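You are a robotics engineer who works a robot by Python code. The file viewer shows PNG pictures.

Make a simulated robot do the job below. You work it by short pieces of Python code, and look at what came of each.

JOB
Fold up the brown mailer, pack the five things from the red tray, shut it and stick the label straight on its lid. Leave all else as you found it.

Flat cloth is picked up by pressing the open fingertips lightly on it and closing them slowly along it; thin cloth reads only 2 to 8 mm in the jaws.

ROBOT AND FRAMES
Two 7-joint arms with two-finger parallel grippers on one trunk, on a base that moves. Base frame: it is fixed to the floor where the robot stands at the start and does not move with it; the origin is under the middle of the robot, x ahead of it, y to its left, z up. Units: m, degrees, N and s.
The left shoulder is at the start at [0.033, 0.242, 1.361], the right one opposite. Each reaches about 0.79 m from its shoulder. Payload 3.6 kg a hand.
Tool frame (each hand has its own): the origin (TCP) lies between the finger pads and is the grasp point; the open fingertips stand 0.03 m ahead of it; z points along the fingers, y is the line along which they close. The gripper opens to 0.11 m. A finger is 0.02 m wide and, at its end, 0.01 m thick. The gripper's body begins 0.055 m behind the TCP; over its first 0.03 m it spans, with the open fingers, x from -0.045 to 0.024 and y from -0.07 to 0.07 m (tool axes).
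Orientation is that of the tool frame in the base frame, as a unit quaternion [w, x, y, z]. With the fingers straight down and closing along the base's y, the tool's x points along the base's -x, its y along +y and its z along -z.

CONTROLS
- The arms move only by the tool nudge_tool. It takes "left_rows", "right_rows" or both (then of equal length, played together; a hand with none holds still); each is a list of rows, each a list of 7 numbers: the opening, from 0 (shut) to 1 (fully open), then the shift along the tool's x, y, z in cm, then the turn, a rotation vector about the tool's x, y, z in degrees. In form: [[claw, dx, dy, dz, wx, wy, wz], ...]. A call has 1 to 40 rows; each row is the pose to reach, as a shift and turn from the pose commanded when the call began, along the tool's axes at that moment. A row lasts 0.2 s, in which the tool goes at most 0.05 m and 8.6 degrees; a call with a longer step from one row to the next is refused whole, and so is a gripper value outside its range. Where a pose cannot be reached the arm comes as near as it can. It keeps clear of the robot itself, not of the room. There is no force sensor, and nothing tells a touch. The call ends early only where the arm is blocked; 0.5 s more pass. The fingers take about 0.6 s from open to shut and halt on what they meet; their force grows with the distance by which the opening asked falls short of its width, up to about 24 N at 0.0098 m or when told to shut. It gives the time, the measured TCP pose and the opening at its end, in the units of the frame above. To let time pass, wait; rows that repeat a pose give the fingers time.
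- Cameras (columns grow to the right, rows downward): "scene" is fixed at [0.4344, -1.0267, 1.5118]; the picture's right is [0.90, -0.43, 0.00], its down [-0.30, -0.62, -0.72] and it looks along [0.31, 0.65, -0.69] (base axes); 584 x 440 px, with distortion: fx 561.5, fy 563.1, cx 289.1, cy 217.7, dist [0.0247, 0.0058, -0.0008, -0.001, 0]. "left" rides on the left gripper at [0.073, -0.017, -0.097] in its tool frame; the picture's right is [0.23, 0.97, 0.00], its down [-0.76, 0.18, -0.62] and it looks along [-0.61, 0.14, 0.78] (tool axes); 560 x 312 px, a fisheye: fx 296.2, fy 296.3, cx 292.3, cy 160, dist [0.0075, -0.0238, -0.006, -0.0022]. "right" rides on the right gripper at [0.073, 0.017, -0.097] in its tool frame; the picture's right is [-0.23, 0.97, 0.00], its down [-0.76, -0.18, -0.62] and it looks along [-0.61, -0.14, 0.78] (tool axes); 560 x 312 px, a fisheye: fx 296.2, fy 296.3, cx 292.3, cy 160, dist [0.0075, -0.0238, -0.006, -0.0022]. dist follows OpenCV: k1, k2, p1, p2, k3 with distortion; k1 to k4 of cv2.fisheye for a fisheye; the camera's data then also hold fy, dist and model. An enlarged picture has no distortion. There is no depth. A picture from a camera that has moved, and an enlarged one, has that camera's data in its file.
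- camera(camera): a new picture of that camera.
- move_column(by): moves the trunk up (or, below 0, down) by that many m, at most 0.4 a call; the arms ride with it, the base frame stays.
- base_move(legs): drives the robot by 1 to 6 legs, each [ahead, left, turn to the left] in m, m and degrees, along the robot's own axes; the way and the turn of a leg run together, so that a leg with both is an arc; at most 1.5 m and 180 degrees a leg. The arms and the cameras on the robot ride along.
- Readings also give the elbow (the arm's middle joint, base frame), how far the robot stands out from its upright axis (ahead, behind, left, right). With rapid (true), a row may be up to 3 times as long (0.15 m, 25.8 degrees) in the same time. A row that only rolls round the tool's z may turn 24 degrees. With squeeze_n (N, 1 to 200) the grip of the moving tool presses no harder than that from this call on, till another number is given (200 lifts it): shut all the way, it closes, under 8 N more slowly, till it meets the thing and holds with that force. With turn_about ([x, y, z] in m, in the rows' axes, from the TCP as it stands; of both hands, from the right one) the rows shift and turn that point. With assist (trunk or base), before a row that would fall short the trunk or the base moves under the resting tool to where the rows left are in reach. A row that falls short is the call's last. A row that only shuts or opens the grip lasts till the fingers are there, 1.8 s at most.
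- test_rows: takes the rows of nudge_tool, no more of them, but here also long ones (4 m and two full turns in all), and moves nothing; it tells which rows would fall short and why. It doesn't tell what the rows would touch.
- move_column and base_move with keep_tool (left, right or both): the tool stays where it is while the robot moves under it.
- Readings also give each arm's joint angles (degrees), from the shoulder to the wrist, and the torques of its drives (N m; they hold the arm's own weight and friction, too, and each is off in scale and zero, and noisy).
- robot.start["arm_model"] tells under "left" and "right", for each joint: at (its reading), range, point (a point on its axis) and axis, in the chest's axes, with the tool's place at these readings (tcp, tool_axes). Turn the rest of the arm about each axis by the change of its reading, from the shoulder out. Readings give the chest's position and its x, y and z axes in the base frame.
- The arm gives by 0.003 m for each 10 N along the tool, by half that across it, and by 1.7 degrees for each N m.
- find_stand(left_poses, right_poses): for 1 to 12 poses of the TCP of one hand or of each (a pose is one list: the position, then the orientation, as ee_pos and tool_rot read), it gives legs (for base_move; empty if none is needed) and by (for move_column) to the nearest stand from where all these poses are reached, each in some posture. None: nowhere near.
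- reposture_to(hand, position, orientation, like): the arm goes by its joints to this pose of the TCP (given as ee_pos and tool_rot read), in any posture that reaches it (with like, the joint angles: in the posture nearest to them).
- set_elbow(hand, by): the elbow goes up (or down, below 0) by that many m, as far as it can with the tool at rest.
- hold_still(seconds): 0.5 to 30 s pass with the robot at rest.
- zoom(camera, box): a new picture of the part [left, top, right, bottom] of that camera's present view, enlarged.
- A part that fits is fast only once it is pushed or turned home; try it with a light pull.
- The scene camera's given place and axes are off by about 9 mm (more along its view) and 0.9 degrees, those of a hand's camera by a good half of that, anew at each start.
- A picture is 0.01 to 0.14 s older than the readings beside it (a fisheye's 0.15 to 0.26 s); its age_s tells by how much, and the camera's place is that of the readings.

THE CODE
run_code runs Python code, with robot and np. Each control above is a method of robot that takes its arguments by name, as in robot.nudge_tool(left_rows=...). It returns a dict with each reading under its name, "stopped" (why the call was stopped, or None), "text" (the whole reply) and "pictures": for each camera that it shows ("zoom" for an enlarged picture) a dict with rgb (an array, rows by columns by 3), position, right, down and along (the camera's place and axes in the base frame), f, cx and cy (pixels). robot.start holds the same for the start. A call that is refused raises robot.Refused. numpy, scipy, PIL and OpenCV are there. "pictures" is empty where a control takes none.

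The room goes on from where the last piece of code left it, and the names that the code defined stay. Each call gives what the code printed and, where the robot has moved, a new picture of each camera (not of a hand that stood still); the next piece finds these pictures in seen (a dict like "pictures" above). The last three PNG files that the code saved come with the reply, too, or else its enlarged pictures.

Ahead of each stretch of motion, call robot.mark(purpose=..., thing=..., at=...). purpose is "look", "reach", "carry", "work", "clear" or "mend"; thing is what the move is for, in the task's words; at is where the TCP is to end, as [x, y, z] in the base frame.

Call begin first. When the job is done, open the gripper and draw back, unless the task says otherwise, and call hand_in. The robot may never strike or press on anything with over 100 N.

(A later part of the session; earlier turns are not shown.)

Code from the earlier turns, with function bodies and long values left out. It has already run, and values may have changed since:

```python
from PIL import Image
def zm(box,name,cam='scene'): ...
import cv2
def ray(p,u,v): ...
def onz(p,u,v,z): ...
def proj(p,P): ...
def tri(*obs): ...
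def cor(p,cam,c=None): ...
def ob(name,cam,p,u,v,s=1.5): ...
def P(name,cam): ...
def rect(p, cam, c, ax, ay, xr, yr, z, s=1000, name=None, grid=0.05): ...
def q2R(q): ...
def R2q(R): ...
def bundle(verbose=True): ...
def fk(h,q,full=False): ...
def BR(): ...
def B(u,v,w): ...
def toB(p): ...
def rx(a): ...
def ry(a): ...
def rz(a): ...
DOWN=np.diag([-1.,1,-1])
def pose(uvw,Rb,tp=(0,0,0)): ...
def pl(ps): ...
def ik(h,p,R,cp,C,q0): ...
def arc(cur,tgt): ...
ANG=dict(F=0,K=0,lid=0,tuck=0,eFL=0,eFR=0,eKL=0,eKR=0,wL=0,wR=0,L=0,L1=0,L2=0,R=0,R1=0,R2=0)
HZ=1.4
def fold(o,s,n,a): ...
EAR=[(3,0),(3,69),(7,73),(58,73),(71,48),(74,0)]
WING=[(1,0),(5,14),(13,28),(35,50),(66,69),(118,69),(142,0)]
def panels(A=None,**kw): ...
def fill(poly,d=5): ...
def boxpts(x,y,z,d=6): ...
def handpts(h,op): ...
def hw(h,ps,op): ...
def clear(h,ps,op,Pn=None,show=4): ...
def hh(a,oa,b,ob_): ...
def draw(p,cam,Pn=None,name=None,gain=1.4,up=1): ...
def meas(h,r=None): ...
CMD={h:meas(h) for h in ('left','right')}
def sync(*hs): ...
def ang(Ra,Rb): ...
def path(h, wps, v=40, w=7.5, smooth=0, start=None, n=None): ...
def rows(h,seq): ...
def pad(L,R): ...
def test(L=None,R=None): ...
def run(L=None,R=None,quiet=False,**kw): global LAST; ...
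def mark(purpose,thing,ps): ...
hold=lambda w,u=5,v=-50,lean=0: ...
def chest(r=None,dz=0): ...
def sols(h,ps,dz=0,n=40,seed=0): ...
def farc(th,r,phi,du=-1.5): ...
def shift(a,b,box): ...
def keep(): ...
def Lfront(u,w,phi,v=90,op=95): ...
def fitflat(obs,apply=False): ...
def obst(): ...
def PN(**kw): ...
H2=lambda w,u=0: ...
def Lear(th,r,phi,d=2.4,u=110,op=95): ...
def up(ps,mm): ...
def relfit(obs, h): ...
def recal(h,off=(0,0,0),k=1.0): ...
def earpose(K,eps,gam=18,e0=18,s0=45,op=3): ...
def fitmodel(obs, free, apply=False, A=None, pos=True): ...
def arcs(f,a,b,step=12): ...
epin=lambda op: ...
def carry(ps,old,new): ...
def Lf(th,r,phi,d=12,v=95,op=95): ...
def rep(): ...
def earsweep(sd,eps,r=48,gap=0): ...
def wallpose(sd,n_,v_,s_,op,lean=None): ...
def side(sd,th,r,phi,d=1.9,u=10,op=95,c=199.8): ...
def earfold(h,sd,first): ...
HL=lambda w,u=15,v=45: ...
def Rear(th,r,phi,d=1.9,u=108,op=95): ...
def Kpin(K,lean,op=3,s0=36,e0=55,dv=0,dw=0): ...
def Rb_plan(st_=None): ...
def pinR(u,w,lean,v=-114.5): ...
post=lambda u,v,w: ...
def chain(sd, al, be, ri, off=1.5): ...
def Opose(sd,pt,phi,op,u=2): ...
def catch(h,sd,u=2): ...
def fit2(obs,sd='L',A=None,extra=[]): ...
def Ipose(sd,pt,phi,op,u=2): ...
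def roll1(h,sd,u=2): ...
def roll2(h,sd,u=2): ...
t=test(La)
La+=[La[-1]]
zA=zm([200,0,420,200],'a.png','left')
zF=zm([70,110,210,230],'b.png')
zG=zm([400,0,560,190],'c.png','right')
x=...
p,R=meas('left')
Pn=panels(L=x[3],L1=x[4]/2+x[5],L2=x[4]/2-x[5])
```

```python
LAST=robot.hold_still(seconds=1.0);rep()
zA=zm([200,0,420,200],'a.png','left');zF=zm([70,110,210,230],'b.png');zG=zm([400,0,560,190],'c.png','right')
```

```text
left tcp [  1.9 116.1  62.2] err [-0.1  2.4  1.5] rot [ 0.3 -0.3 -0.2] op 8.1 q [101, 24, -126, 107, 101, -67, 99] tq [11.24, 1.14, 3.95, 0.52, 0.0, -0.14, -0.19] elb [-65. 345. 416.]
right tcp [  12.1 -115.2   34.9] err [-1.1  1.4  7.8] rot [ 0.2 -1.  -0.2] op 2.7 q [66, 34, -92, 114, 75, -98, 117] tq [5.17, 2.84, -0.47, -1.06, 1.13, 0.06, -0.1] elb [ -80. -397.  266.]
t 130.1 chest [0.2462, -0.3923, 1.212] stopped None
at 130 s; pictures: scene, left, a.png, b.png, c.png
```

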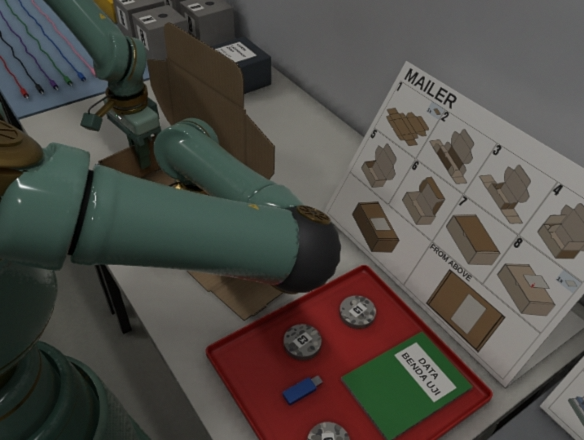

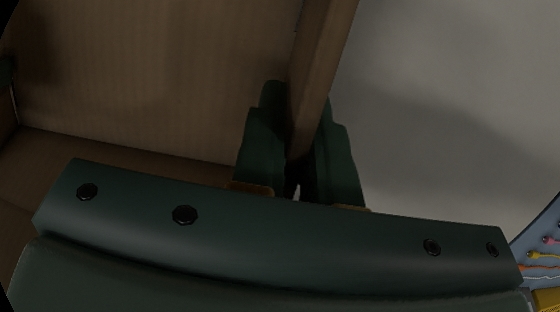

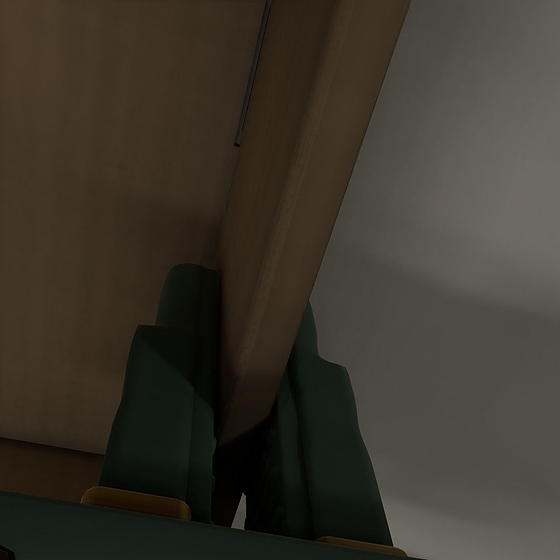

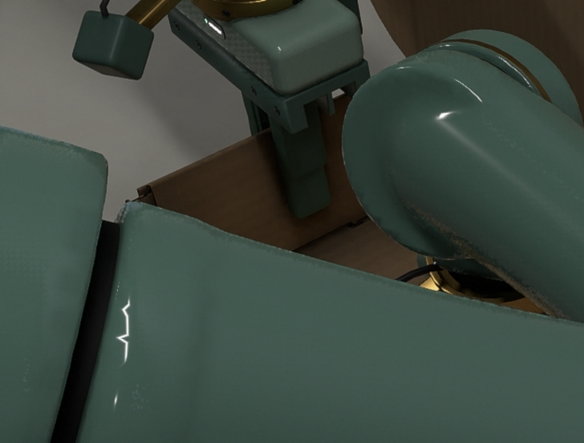

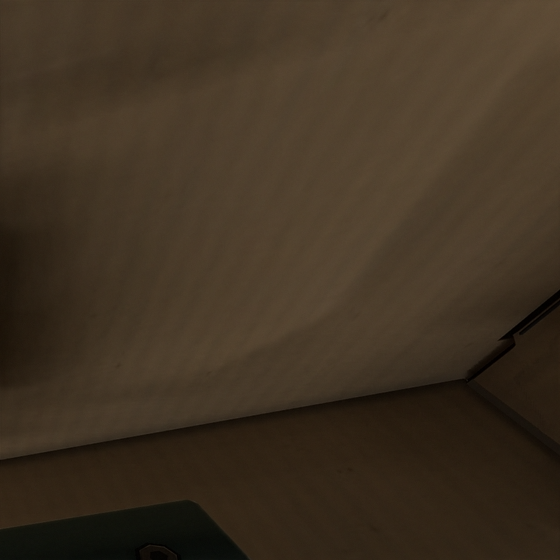

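```python
def zb(box,name,cam='scene',g=2.2):
    z=robot.zoom(camera=cam,box=box)['pictures']['zoom'];Image.fromarray(np.clip(255*(z['rgb']/255.*g)**0.85,0,255).astype(np.uint8)).save(name);return z
zG=zb([505,85,560,150],'a.png','right',3);zF=zb([125,150,185,195],'b.png','scene',3);zA=zb([270,0,350,70],'c.png','left',3)
```

```text
at 130 s; pictures: a.png, b.png, c.png
```

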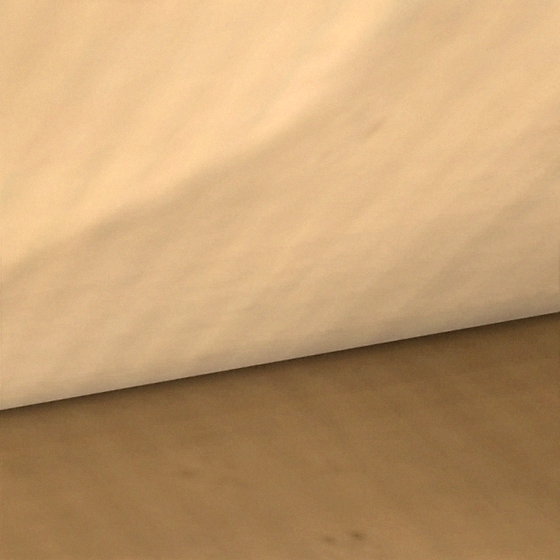

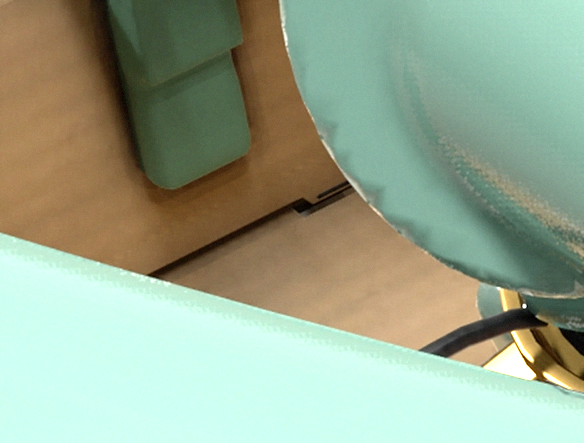

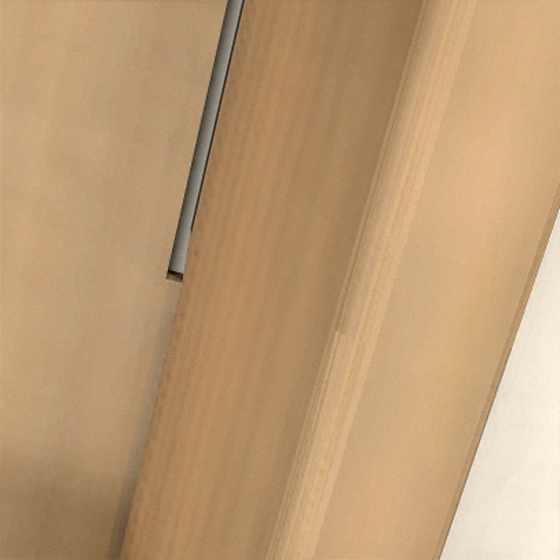

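```python
ps=CMD['left'];tg=(ps[0]+BR()@np.array([0,0.0015,-0.010]),ps[1])
La=[(*ps,0.)]+path('left',[(tg,0)],v=2.5);La+=[La[-1]]*2
mark('work','tabs of the left inner wall',tg);run(La,squeeze_n=12)
zF=zb([125,150,185,195],'b.png','scene',3);zG=zb([400,0,560,190],'a.png','right',3);zA=zb([270,0,350,70],'c.png','left',3)
```

```text
left tcp [  2.2 115.6  57.3] err [0.2 0.4 6.6] rot [ 0.1 -0.4 -0.2] op 9.1 q [100, 24, -126, 107, 100, -66, 98] tq [7.14, 2.42, 0.1, 0.1, -0.48, -0.26, -0.13] elb [-66. 346. 410.]
right tcp [  12.1 -115.2   34.8] err [-1.1  1.4  7.7] rot [ 0.2 -1.  -0.2] op 2.7 q [66, 34, -92, 114, 75, -98, 117] tq [4.46, 3.31, -0.61, -1.04, 1.2, 0.01, -0.02] elb [ -78. -398.  268.]
t 131.8 chest [0.2455, -0.394, 1.2127] stopped None
at 132 s; pictures: scene, left, b.png, a.png, c.png
```

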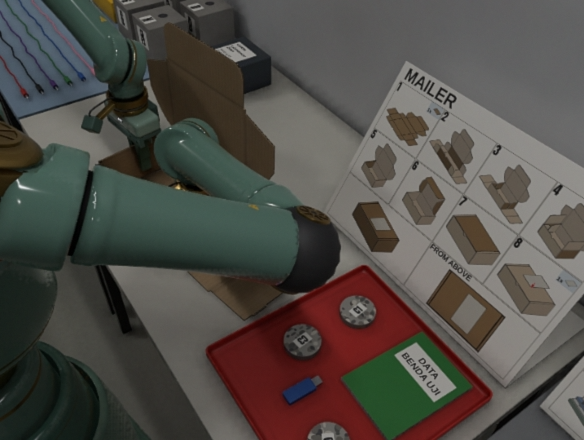

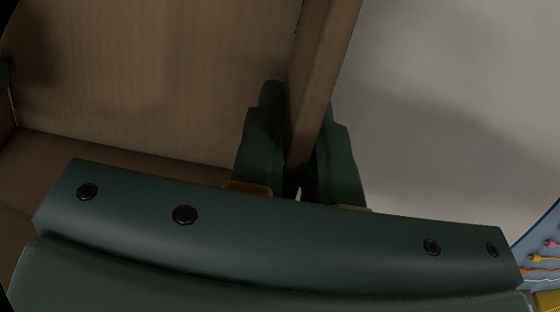

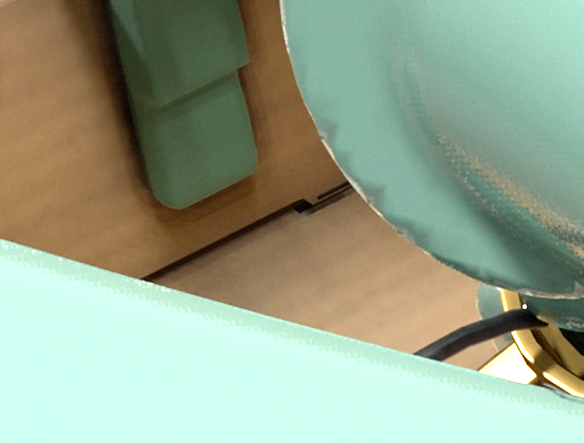

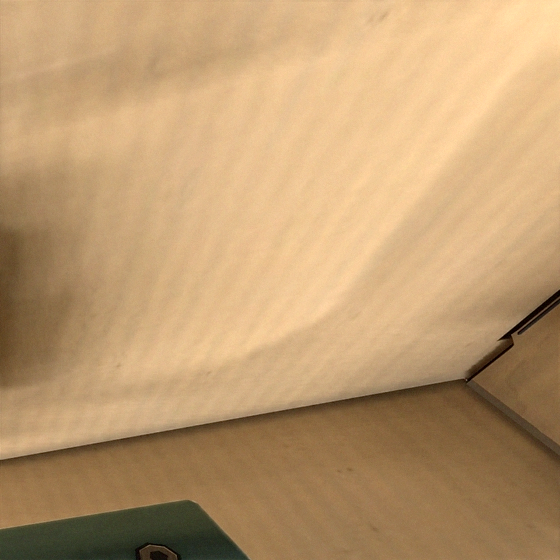

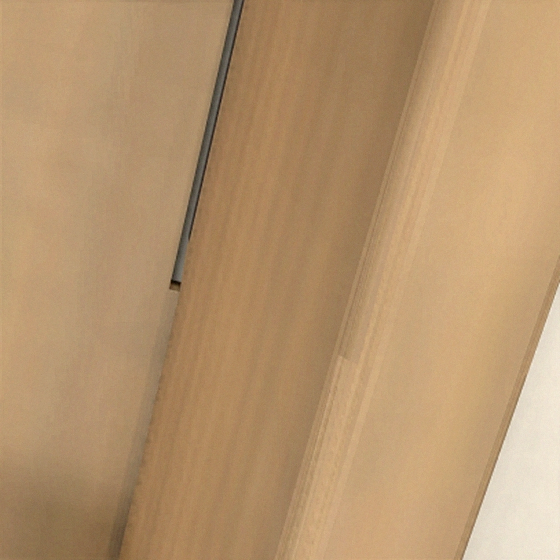

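```python
def onplane(p,cam,u,v,axis,val):
    o,d=ray(cor(p,cam),u,v);o=toB(o);d=BR().T@d;return o+d*(val-o[axis])/d[axis]
print('right cam');
for nm,u,v in (('corner',467,381),('wall edge at tab',513,343),('tab tip',499,340),('tab tip2',560,291),('bead',522,332)): print(nm,onplane(zG,'right',u,v,1,111).round(1),onplane(zG,'right',u,v,2,2.8).round(1))
print('floor/back',onplane(zG,'right',300,409,2,2.8).round(1))
for nm,u,v in (('edge',150,275),('edge at tab',293,205),('slot corner',304,215),('bead',320,196)): print(nm,onplane(zF,'scene',u,v,1,111).round(1),onplane(zF,'scene',u,v,2,2.8).round(1))
print(tri((cor(zG,'right'),520,332),(cor(zF,'scene'),319,197)))
print('slot',onplane(zA,'left',169,287,2,2.8).round(1),'top',onplane(zA,'left',345,358,1,113).round(1),onplane(zA,'left',345,358,2,82).round(1))
zG2=zb([530,95,560,150],'a.png','right',3);zG3=zb([470,60,560,200],'b.png','right',3);zG4=zb([440,0,560,312],'c.png','right',3)
```

```text
right cam
corner [ 73.5 111.    7.6] [ 80.6 120.5   2.8]
wall edge at tab [ 56.5 111.    7.4] [ 62.4 119.9   2.8]
tab tip [ 57.8 111.    4. ] [ 59.3 113.2   2.8]
tab tip2 [ 39.  111.    4.3] [ 40.6 113.9   2.8]
bead [ 52.7 111.    6.5] [ 57.3 118.2   2.8]
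floor/back [79.6 62.9  2.8]
edge [-10.1 111.    6. ] [ -8.5 114.6   2.8]
edge at tab [ 23.3 111.    5.6] [ 24.8 114.1   2.8]
slot corner [ 25.2 111.    1.9] [ 24.7 109.9   2.8]
bead [ 29.5 111.    4.5] [ 30.5 112.9   2.8]
(array([ 0.5772, -0.1827,  0.8293]), [0.0085, 0.0085])
slot [-25.3 111.    2.8] top [-44.3 113.   80.8] [-44.6 112.8  82. ]
at 132 s; pictures: a.png, b.png, c.png
```

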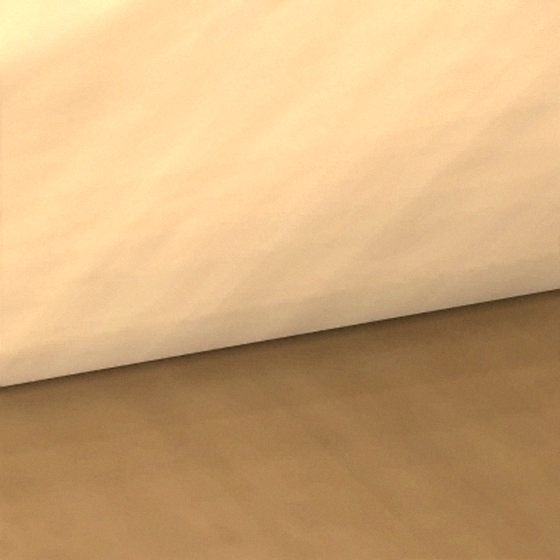

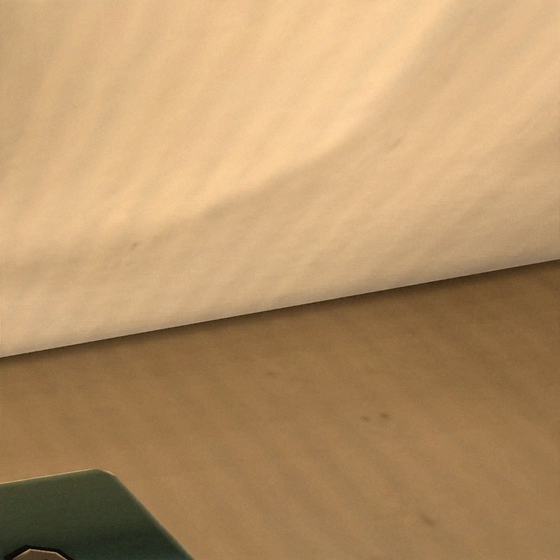

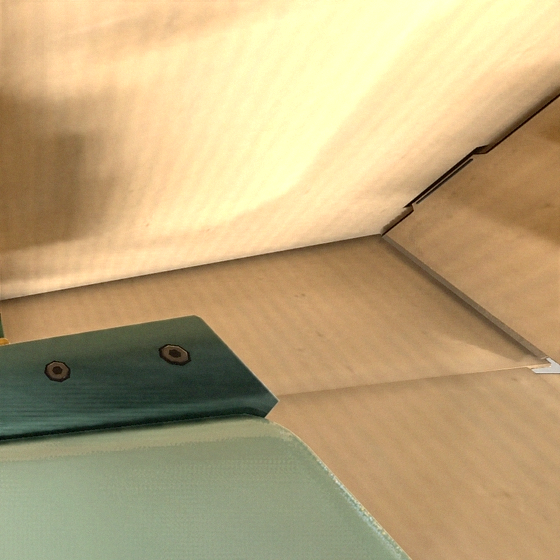

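```python
def palm(sd,w,lean=22,u=35,v=115.2): return pose((u,sd*v,w),ry(-lean)@DOWN)
La=path('left',[(palm(1,58,2,4,114.6),13,10),(palm(1,48,22,35,114.6),13,10)],w=6,start=(*CMD['left'],9.))
Lb=[(*palm(1,47),0.)]*2+path('left',[(palm(1,31),0)],v=3.3,start=(*palm(1,47),0.));Lb+=[Lb[-1]]*2
print(clear('left',palm(1,41),9.5,PN(L=90,L1=90,L2=90),8));t=test(La+Lb)
if 'every' in t['text']:
    run(La+Lb,squeeze_n=7)
    zF=zb([125,150,185,195],'b.png','scene',3);zG4=zb([440,0,560,312],'c.png','right',3)
```

```text
[(-1.2, 'f-', 'L1'), (-0.9, 'f-', 'L2'), (0.1, 'f+', 'L'), (0.1, 'f+', 'L1'), (1.9, 'body', 'L1'), (2.4, 'body', 'L2'), (2.5, 'body', 'L'), (3.0, 'f-', 'eKL')]
every row is in reach
left tcp [ 34.2 114.7  40.5] err [-0.8 -0.5  9.5] rot [ 0.1 -0.3 -0.5] op 9.4 q [94, 26, -125, 112, 65, -70, 121] tq [5.88, 0.37, 0.89, 1.2, 0.57, 0.66, -0.02] elb [-69. 353. 375.]
right tcp [  12.  -115.8   34.8] err [-1.2  0.8  7.7] rot [ 0.1 -0.9 -0.5] op 2.7 q [66, 34, -92, 114, 75, -99, 117] tq [4.53, 3.37, -0.94, -0.43, 1.19, -0.16, -0.2] elb [ -81. -398.  265.]
t 134.7 chest [0.2461, -0.3921, 1.2093] stopped None
at 135 s; pictures: scene, left, b.png, c.png
```

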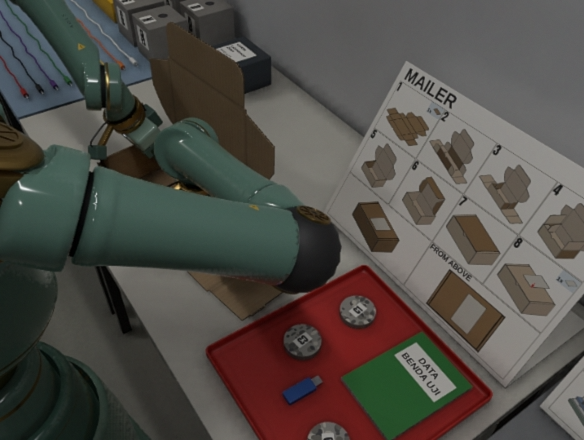

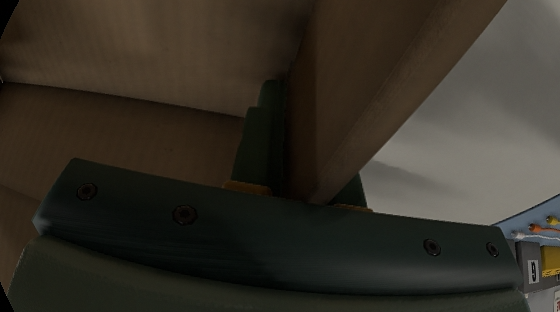

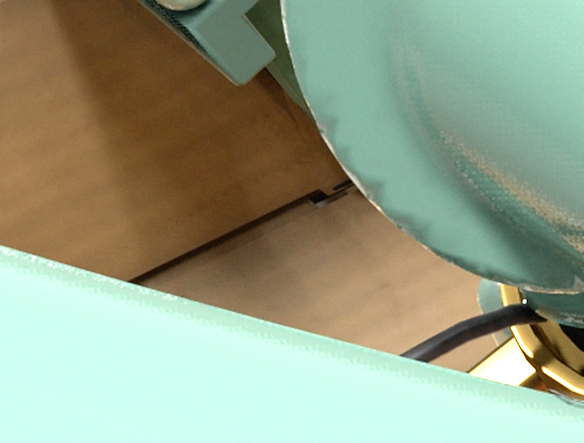

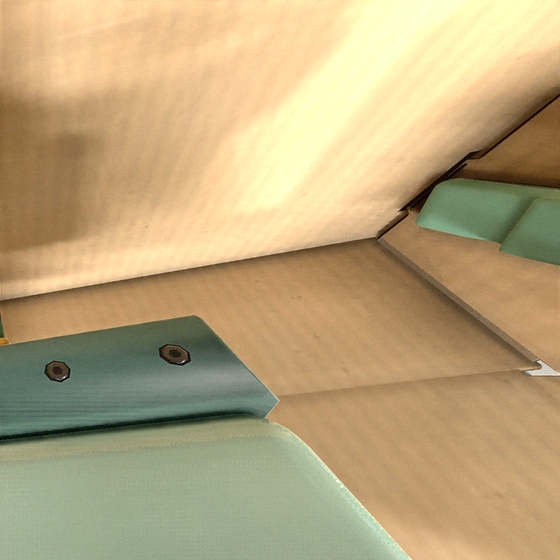

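```python
print(LAST['text'])
La=path('left',[(palm(1,42,22,35,115.0),0,4)])+path('left',[(palm(1,46,22,35,111.5),20,3)],start=(*palm(1,42,22,35,115),9.));La+=[La[-1]]*2
mark('clear','left wall of the mailer',La[-1]);run(La,squeeze_n=200)
zF=zb([125,150,185,195],'b.png','scene',3);zG4=zb([440,0,560,312],'c.png','right',3);zA=zb([220,0,400,200],'a.png','left',3)
```

```text
time: 134.7
left_ee_pos: [0.5785, -0.1399, 0.8397]
left_tool_rot: [0.191, -0.15, 0.97, 0.03]
left_opening: 0.0094
left_joint angles: [94.4, 26.0, -125.1, 111.7, 65.4, -70.3, 121.0]
left_joint torques: [5.88, 0.37, 0.89, 1.2, 0.57, 0.66, -0.02]
left_elbow: [0.406, 0.0548, 1.1745]
right_ee_pos: [0.6289, -0.3659, 0.834]
right_tool_rot: [0.119, -0.157, 0.98, 0.02]
right_opening: 0.0027
right_joint angles: [66.4, 34.0, -91.6, 113.9, 75.2, -99.0, 117.3]
right_joint torques: [4.53, 3.37, -0.94, -0.43, 1.19, -0.16, -0.2]
right_elbow: [0.6283, -0.6625, 1.0643]
left joints allow a turn about the tool's z of: [300.0, -60.0]
trunk travel left (down, up): [-0.325, 0.438]
robot x, y, heading: [0.2048, -0.4033, 21.6]
stands out: [0.467, 0.281, 0.429, 0.451]
chest position: [0.2461, -0.3921, 1.2093]
chest axes: [[0.9229, 0.3639, -0.1255], [-0.3669, 0.9303, -0.0006], [0.1166, 0.0466, 0.9921]]
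left tcp [ 34.4 111.7  46. ] err [-0.6  0.2 -0. ] rot [ 0.  -0.3 -0.4] op 19.9 q [95, 26, -125, 112, 66, -71, 122] tq [11.66, 0.85, 4.87, 1.35, -0.39, -0.13, -0.08] elb [-73. 353. 380.]
right tcp [  12.1 -116.    34.9] err [-1.1  0.6  7.8] rot [ 0.4 -0.9 -0.4] op 2.7 q [66, 34, -92, 114, 75, -99, 117] tq [4.85, 2.86, -0.64, -0.74, 0.68, -0.22, -0.12] elb [ -80. -399.  266.]
t 136.2 chest [0.2473, -0.3916, 1.2091] stopped None
at 136 s; pictures: scene, left, b.png, c.png, a.png
```

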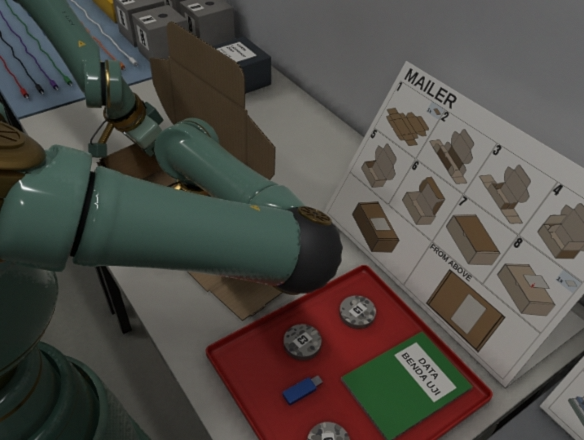

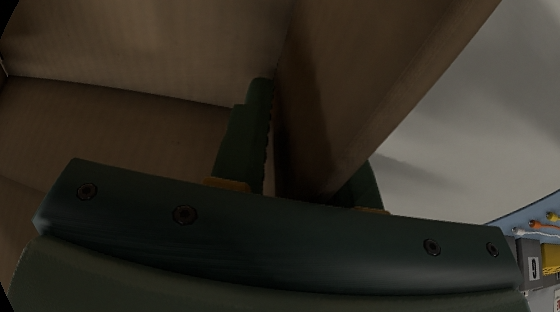

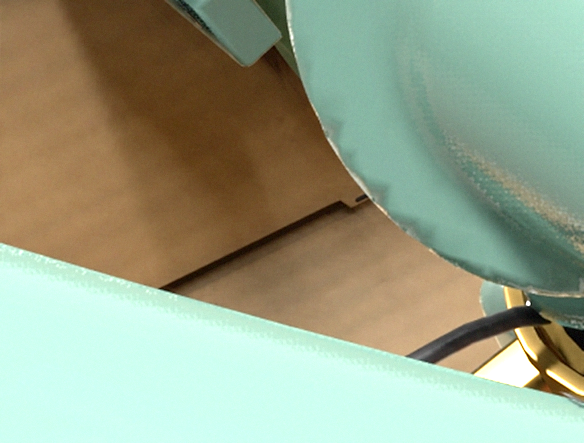

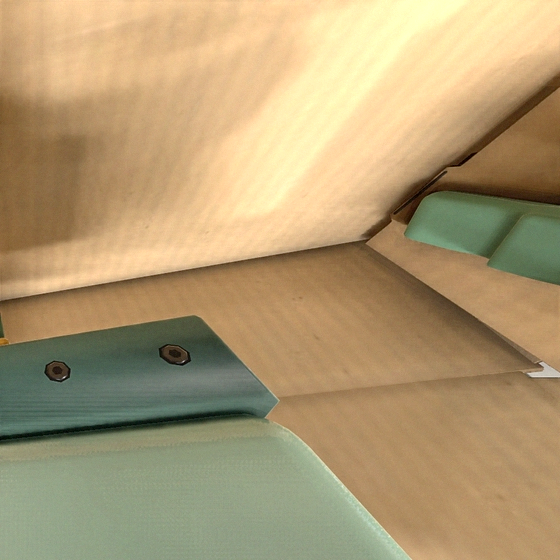

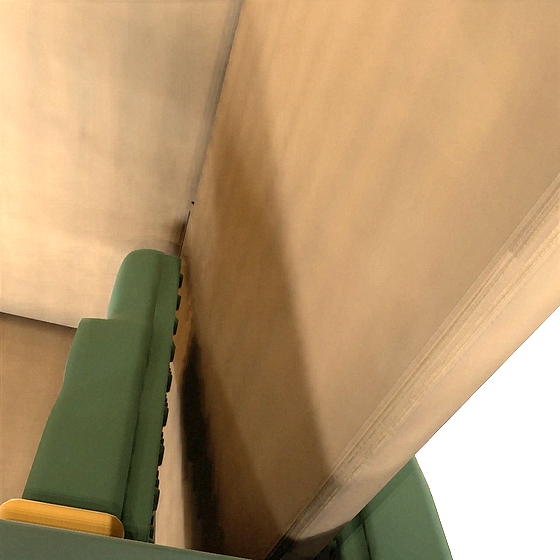

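```python
pr3=robot.camera(camera='right')['pictures']['right'];Image.fromarray(cv2.resize(np.clip(pr3['rgb']*2.,0,255).astype(np.uint8),None,fx=2,fy=2)).save('a.png')
zF=zb([85,135,145,180],'b.png','scene',2.5);zH=zb([200,0,340,220],'c.png','right',3)
```

```text
at 136 s; pictures: a.png, b.png, c.png
```

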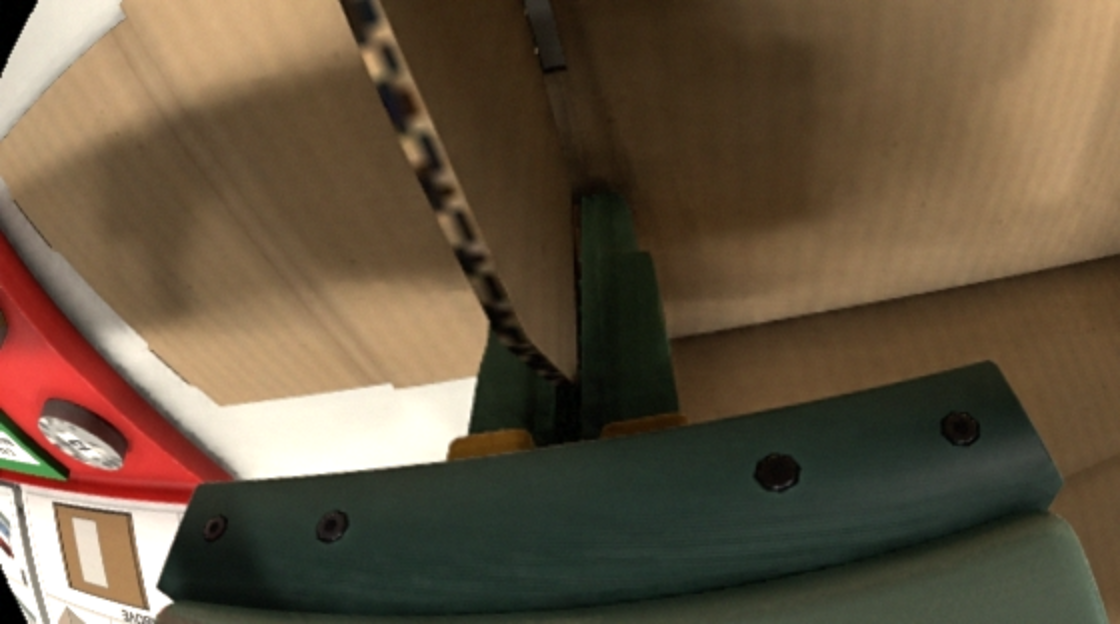

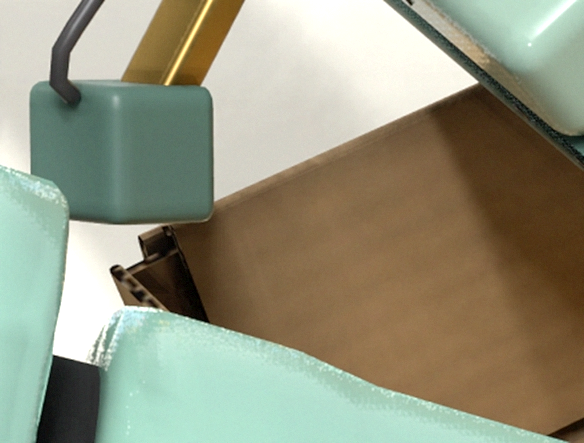

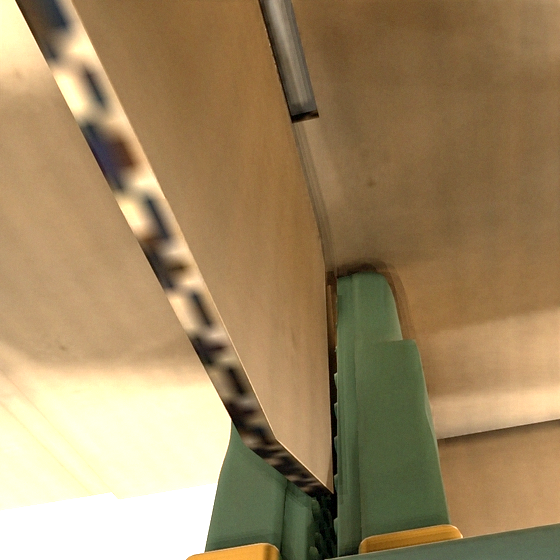

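```python
x=fitmodel([(None,(-77.8,-196.4,2.8),pr3,'right',61.5,2),(None,(77.8,-196.4,2.8),pr3,'right',197,194),(None,(70.6,-277.6,2.8),pr3,'right',109,203),(None,(-25.3,-111,2.8),zH,'right',318,118),(None,(76,111,2.8),zG4,'right',378,239),
('eFR',3,zH,'right',325,497),('eFR',4,zH,'right',262,443),('eFR',1,zH,'right',322,240),('F',1,zF,'scene',116,269)],['F','eFR'],A=dict(ANG,F=78))
for u,v in ((142,238),(168,229),(480,85)): print(onplane(zF,'scene',u,v,1,118).round(1),onplane(zF,'scene',u,v,1,112).round(1))
```

```text
shift [ 1.15  2.49 -0.65] {'F': 84.2, 'eFR': 88.1} res mm [ 1.2 -0.2  3.5  0.1  4.2 -0.3  0.6 -1.2 -5.  -3.7  0.  -2.4  1.  -1.9 -1.7 -2.4 -1.4  1.4]
[-75.  118.   82.4] [-77.2 112.   87.1]
[-69.8 118.   81.7] [-72.1 112.   86.5]
[ -3.8 118.   81.5] [ -6.6 112.   86.2]
at 136 s; pictures: none, as the robot has not moved
```

```python
La=path('left',[(palm(1,35,22,34,111.5),20)],v=3);La+=[La[-1]]*2
mark('work','tabs of the left inner wall',La[-1]);run(La)
zF=zb([135,155,180,189],'b.png','scene',3);zG4=zb([440,0,560,312],'c.png','right',3);zH=zb([85,135,145,180],'a.png','scene',2.5)
```

```text
left tcp [ 33.7 112.4  39.6] err [-0.3  0.9  4.6] rot [-0.  -0.  -0.4] op 19.8 q [94, 26, -125, 112, 66, -71, 121] tq [7.97, 0.86, 1.81, 1.47, 0.19, 0.23, -0.15] elb [-67. 348. 376.]
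right tcp [  12.1 -115.9   34.9] err [-1.1  0.7  7.8] rot [ 0.2 -0.9 -0.4] op 2.7 q [66, 34, -92, 114, 75, -99, 117] tq [4.91, 3.71, -0.77, -0.73, 1.02, -0.18, -0.12] elb [ -80. -398.  264.]
t 137.5 chest [0.2462, -0.3922, 1.2097] stopped None
at 138 s; pictures: scene, left, b.png, c.png, a.png
```

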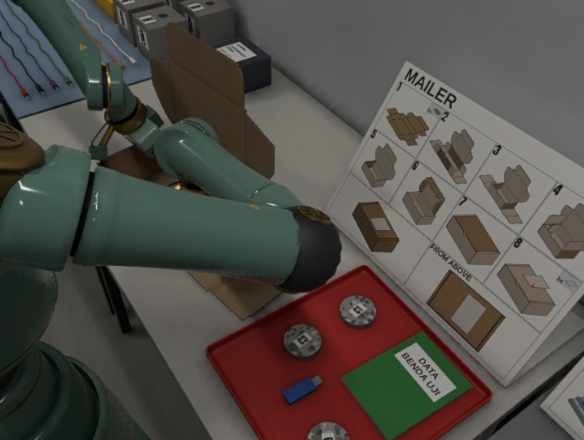

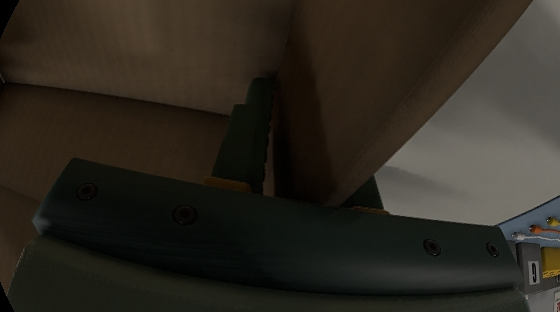

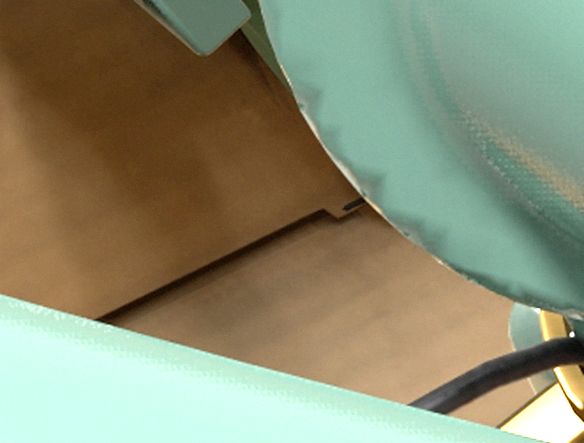

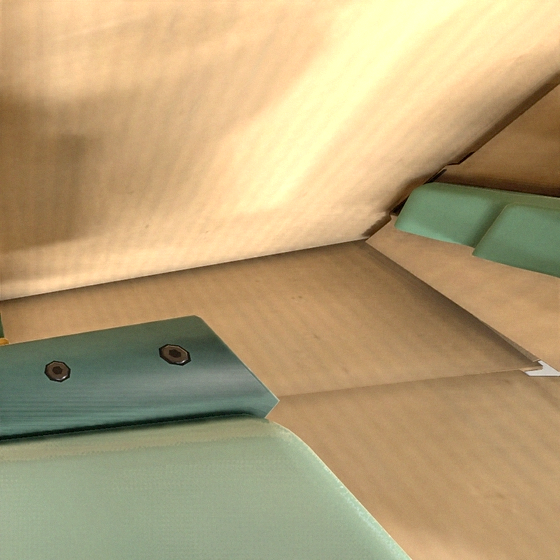

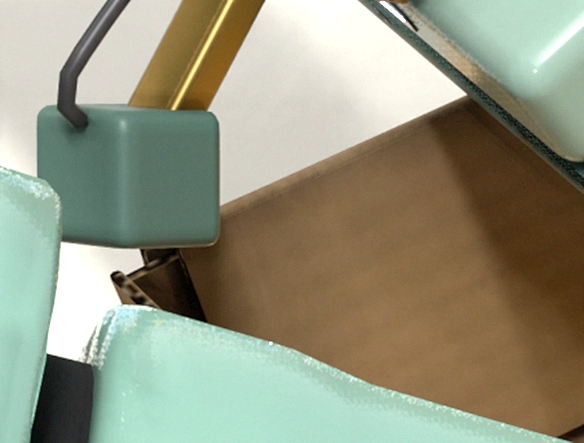

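```python
import inspect
from PIL import Image
for c in ('scene','left','right'):
    r=robot.camera(camera=c)
    im=r['pictures'][c]['rgb']
    Image.fromarray(im).resize((im.shape[1]*2,im.shape[0]*2),Image.LANCZOS).save(f'{c}_now.png')
print(r['text'])
```

```text
taken
at 138 s; pictures: scene_now.png, left_now.png, right_now.png
```

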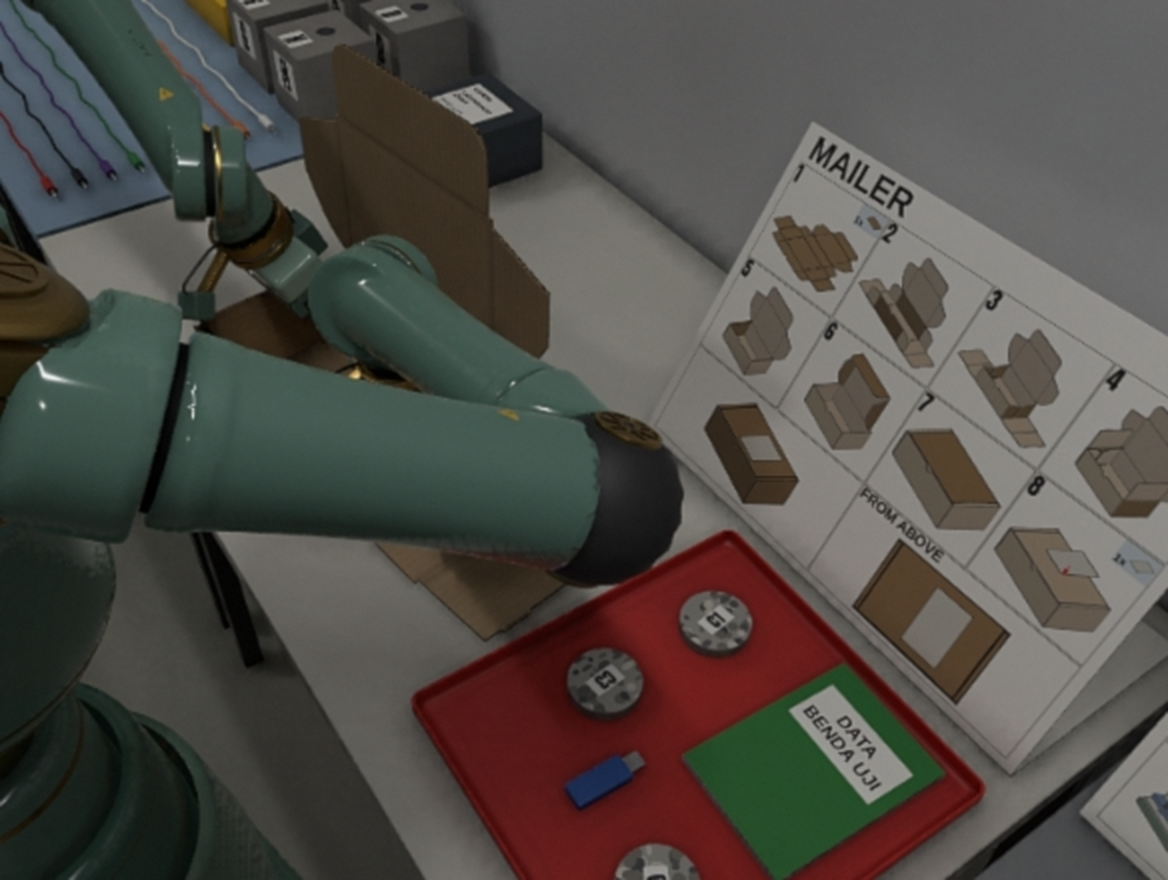

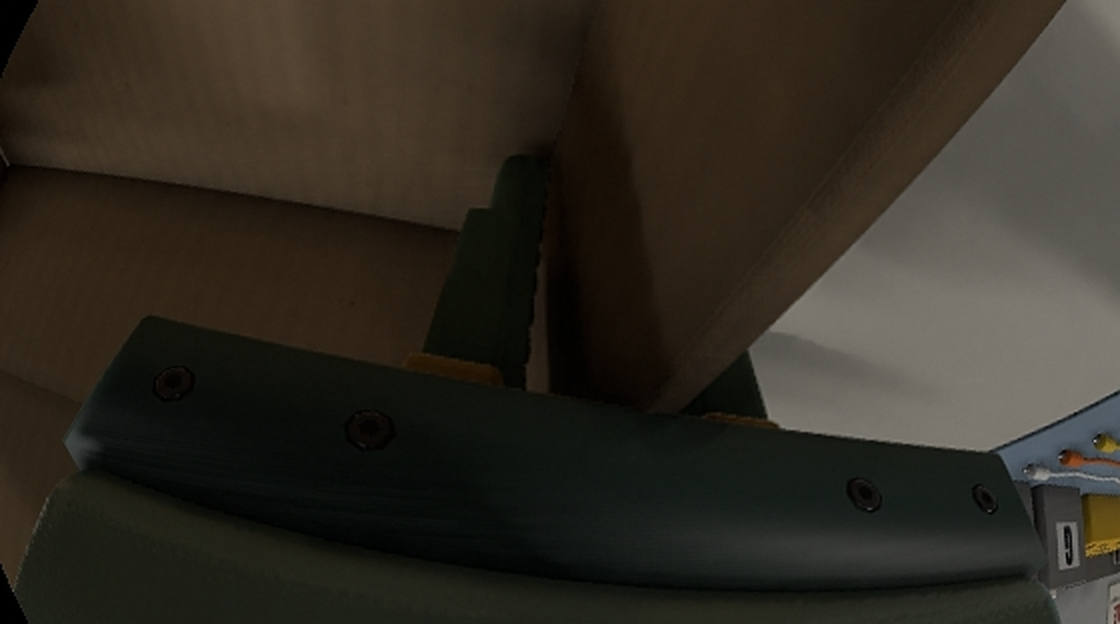

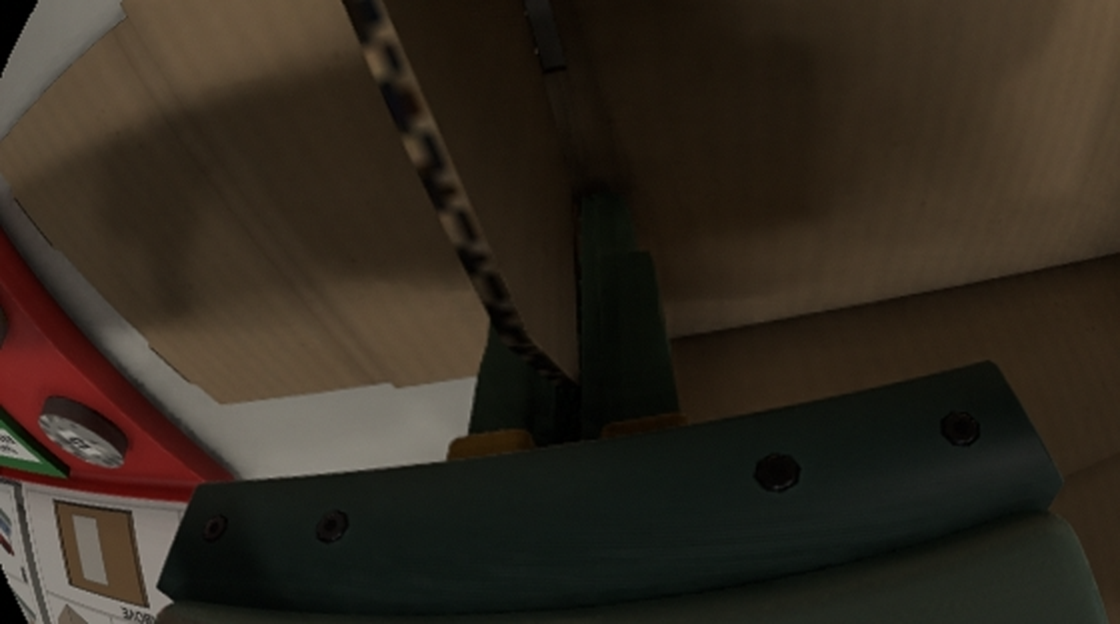

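```python
print(LAST['text']); print([k for k in LAST.keys()])
z=zb([200,0,340,110],'a.png','left',3.5)
z=zb([400,0,560,90],'b.png','right',3.0)
```

```text
time: 137.5
left_ee_pos: [0.5787, -0.1423, 0.8388]
left_tool_rot: [0.189, -0.151, 0.97, 0.029]
left_opening: 0.0198
left_joint angles: [94.2, 25.7, -124.6, 111.5, 66.1, -70.6, 120.8]
left_joint torques: [7.97, 0.86, 1.81, 1.47, 0.19, 0.23, -0.15]
left_elbow: [0.4101, 0.0503, 1.1748]
right_ee_pos: [0.629, -0.366, 0.8341]
right_tool_rot: [0.119, -0.158, 0.98, 0.021]
right_opening: 0.0027
right_joint angles: [66.4, 34.0, -91.6, 113.9, 75.3, -99.0, 117.3]
right_joint torques: [4.91, 3.71, -0.77, -0.73, 1.02, -0.18, -0.12]
right_elbow: [0.6292, -0.6625, 1.0633]
left joints allow a turn about the tool's z of: [300.0, -60.0]
trunk travel left (down, up): [-0.325, 0.438]
robot x, y, heading: [0.2048, -0.4034, 21.6]
stands out: [0.467, 0.281, 0.427, 0.451]
chest position: [0.2462, -0.3922, 1.2097]
chest axes: [[0.9229, 0.3638, -0.126], [-0.3667, 0.9303, -0.0005], [0.1171, 0.0467, 0.992]]
['stopped', 'text', 'time', 'left_ee_pos', 'left_tool_rot', 'left_opening', 'left_joint angles', 'left_joint torques', 'left_elbow', 'right_ee_pos', 'right_tool_rot', 'right_opening', 'right_joint angles', 'right_joint torques', 'right_elbow', "left joints allow a turn about the tool's z of", 'trunk travel left (down, up)', 'robot x, y, heading', 'stands out', 'chest position', 'chest axes', 'pictures']
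at 138 s; pictures: a.png, b.png
```

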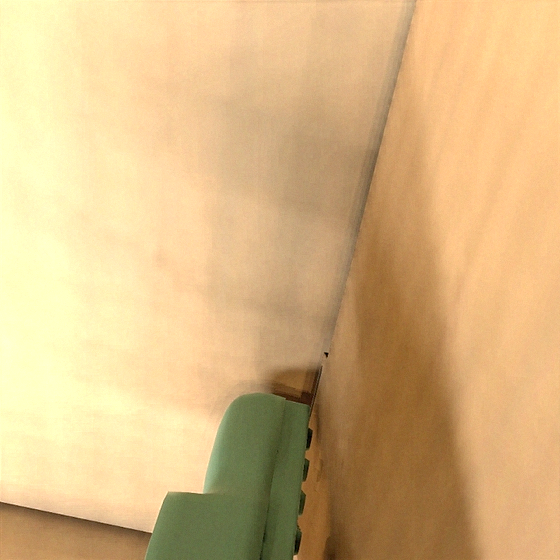

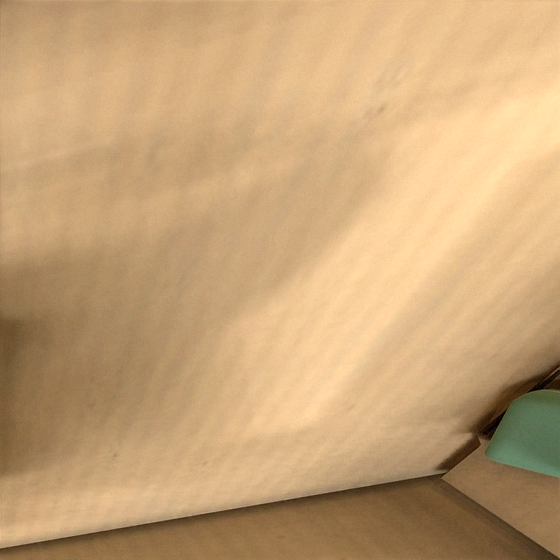

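```python
z=zb([510,45,560,105],'b.png','right',3.5)
z2=zb([255,50,295,90],'a.png','left',4.5)
print(toB(z['position']),toB(z2['position']))
print(toB(meas('left')[0]),toB(CMD['left'][0]),toB(meas('right')[0]),toB(CMD['right'][0]))
print(EAR,WING,HZ)
```

```text
[-80.9135 -98.2917 114.5   ] [-68.5772  95.5433 102.3   ]
[ 33.6811 112.3518  39.6   ] [ 34.  111.5  35. ] [  12.1079 -115.9164   34.9   ] [  13.2203 -116.5909   27.1412]
[(3, 0), (3, 69), (7, 73), (58, 73), (71, 48), (74, 0)] [(1, 0), (5, 14), (13, 28), (35, 50), (66, 69), (118, 69), (142, 0)] 1.4
at 138 s; pictures: b.png, a.png
```

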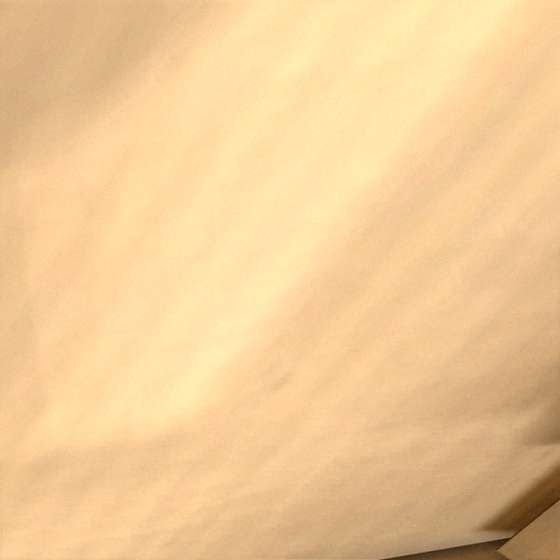

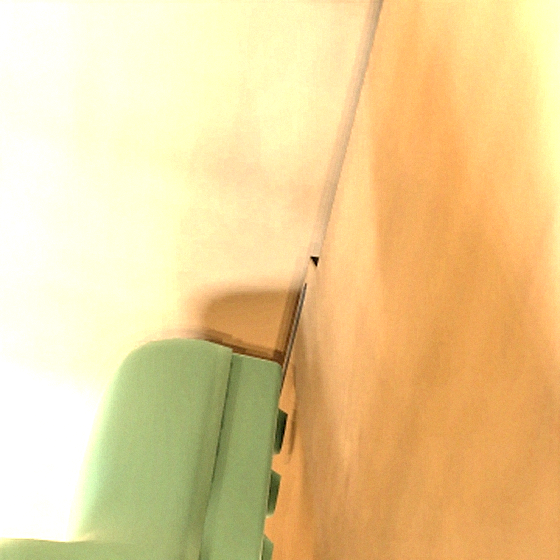

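```python
S=[]
for op,v,w in ((16.5,113.2,35),(13,115,34.5),(13,115,34.5),(9.8,116.2,34),(9.8,116.2,34),(6.5,116.2,33),(0,116.2,32),(0,116.2,31),(0,116.2,31),(0,116.2,31)):
    S.append((*palm(1,w,22,34,v),op))
mark('work','left inner wall: press the tabs into the slots',S[-1])
run(L=S,squeeze_n=200)
print(toB(meas('left')[0]),LAST['left_opening'])
z2=zb([215,0,345,110],'a.png','left',3.2)
z=zb([480,40,560,110],'b.png','right',3.0)
```

```text
left tcp [ 34.9 114.8  39.6] err [ 0.9 -1.4  8.6] rot [-0.   0.2 -0.4] op 8.5 q [94, 26, -125, 112, 66, -70, 120] tq [5.54, 2.61, -1.01, 0.89, 0.68, 0.03, -0.1] elb [-71. 353. 376.]
right tcp [  12.1 -115.9   34.8] err [-1.1  0.7  7.7] rot [ 0.3 -0.9 -0.4] op 2.7 q [66, 34, -92, 114, 75, -99, 117] tq [4.56, 3.84, -1.03, -0.65, 1.07, -0.22, -0.13] elb [ -80. -398.  264.]
t 139.6 chest [0.2459, -0.3926, 1.2097] stopped None
[ 34.8989 114.7945  39.6   ] 0.0085
at 140 s; pictures: scene, left, a.png, b.png
```

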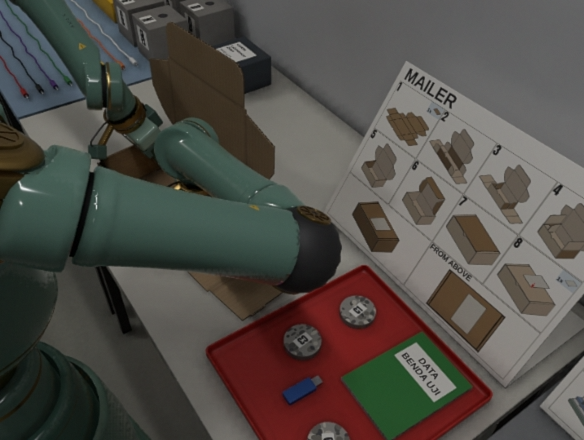

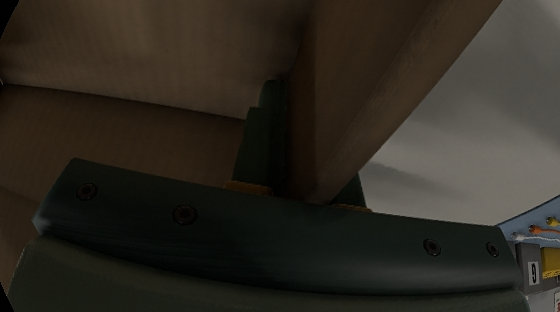

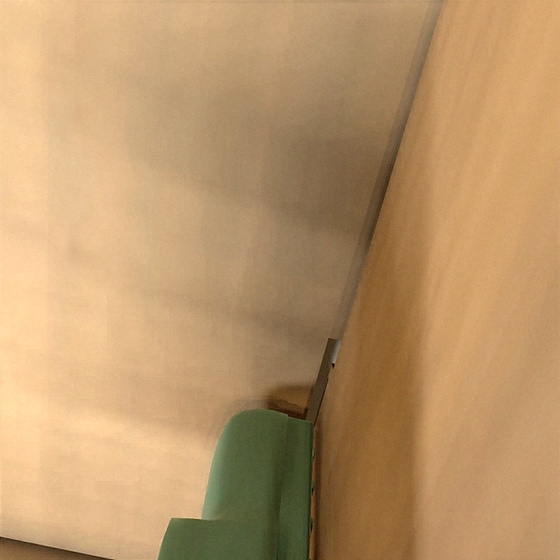

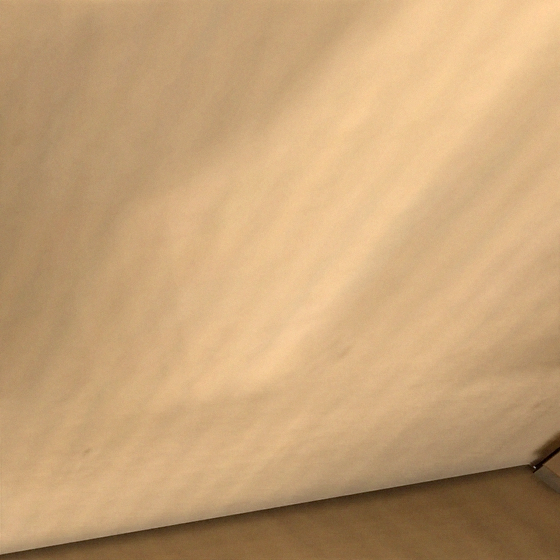

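```python
z2=zb([262,45,312,95],'a.png','left',3.6)
z3=zb([300,60,460,220],'c.png','left',3.0)
z=zb([530,70,560,110],'b.png','right',3.5)
zf=robot.zoom(camera='left',box=[215,0,345,110])['pictures']['zoom']
for p in ((328,339),(340,340),(308,418),(433,0),(444,0)):
    print(p,onplane(zf,'left',*p,2,2.8).round(1))
print(toB(cor(zf,'left')['position']))
```

```text
(328, 339) [ 27.9 110.5   2.8]
(340, 340) [ 27.6 111.8   2.8]
(308, 418) [ 40.7 110.5   2.8]
(433, 0) [-10.4 111.9   2.8]
(444, 0) [-10.6 112.8   2.8]
[-61.9576 101.29   104.3409]
at 140 s; pictures: a.png, c.png, b.png
```

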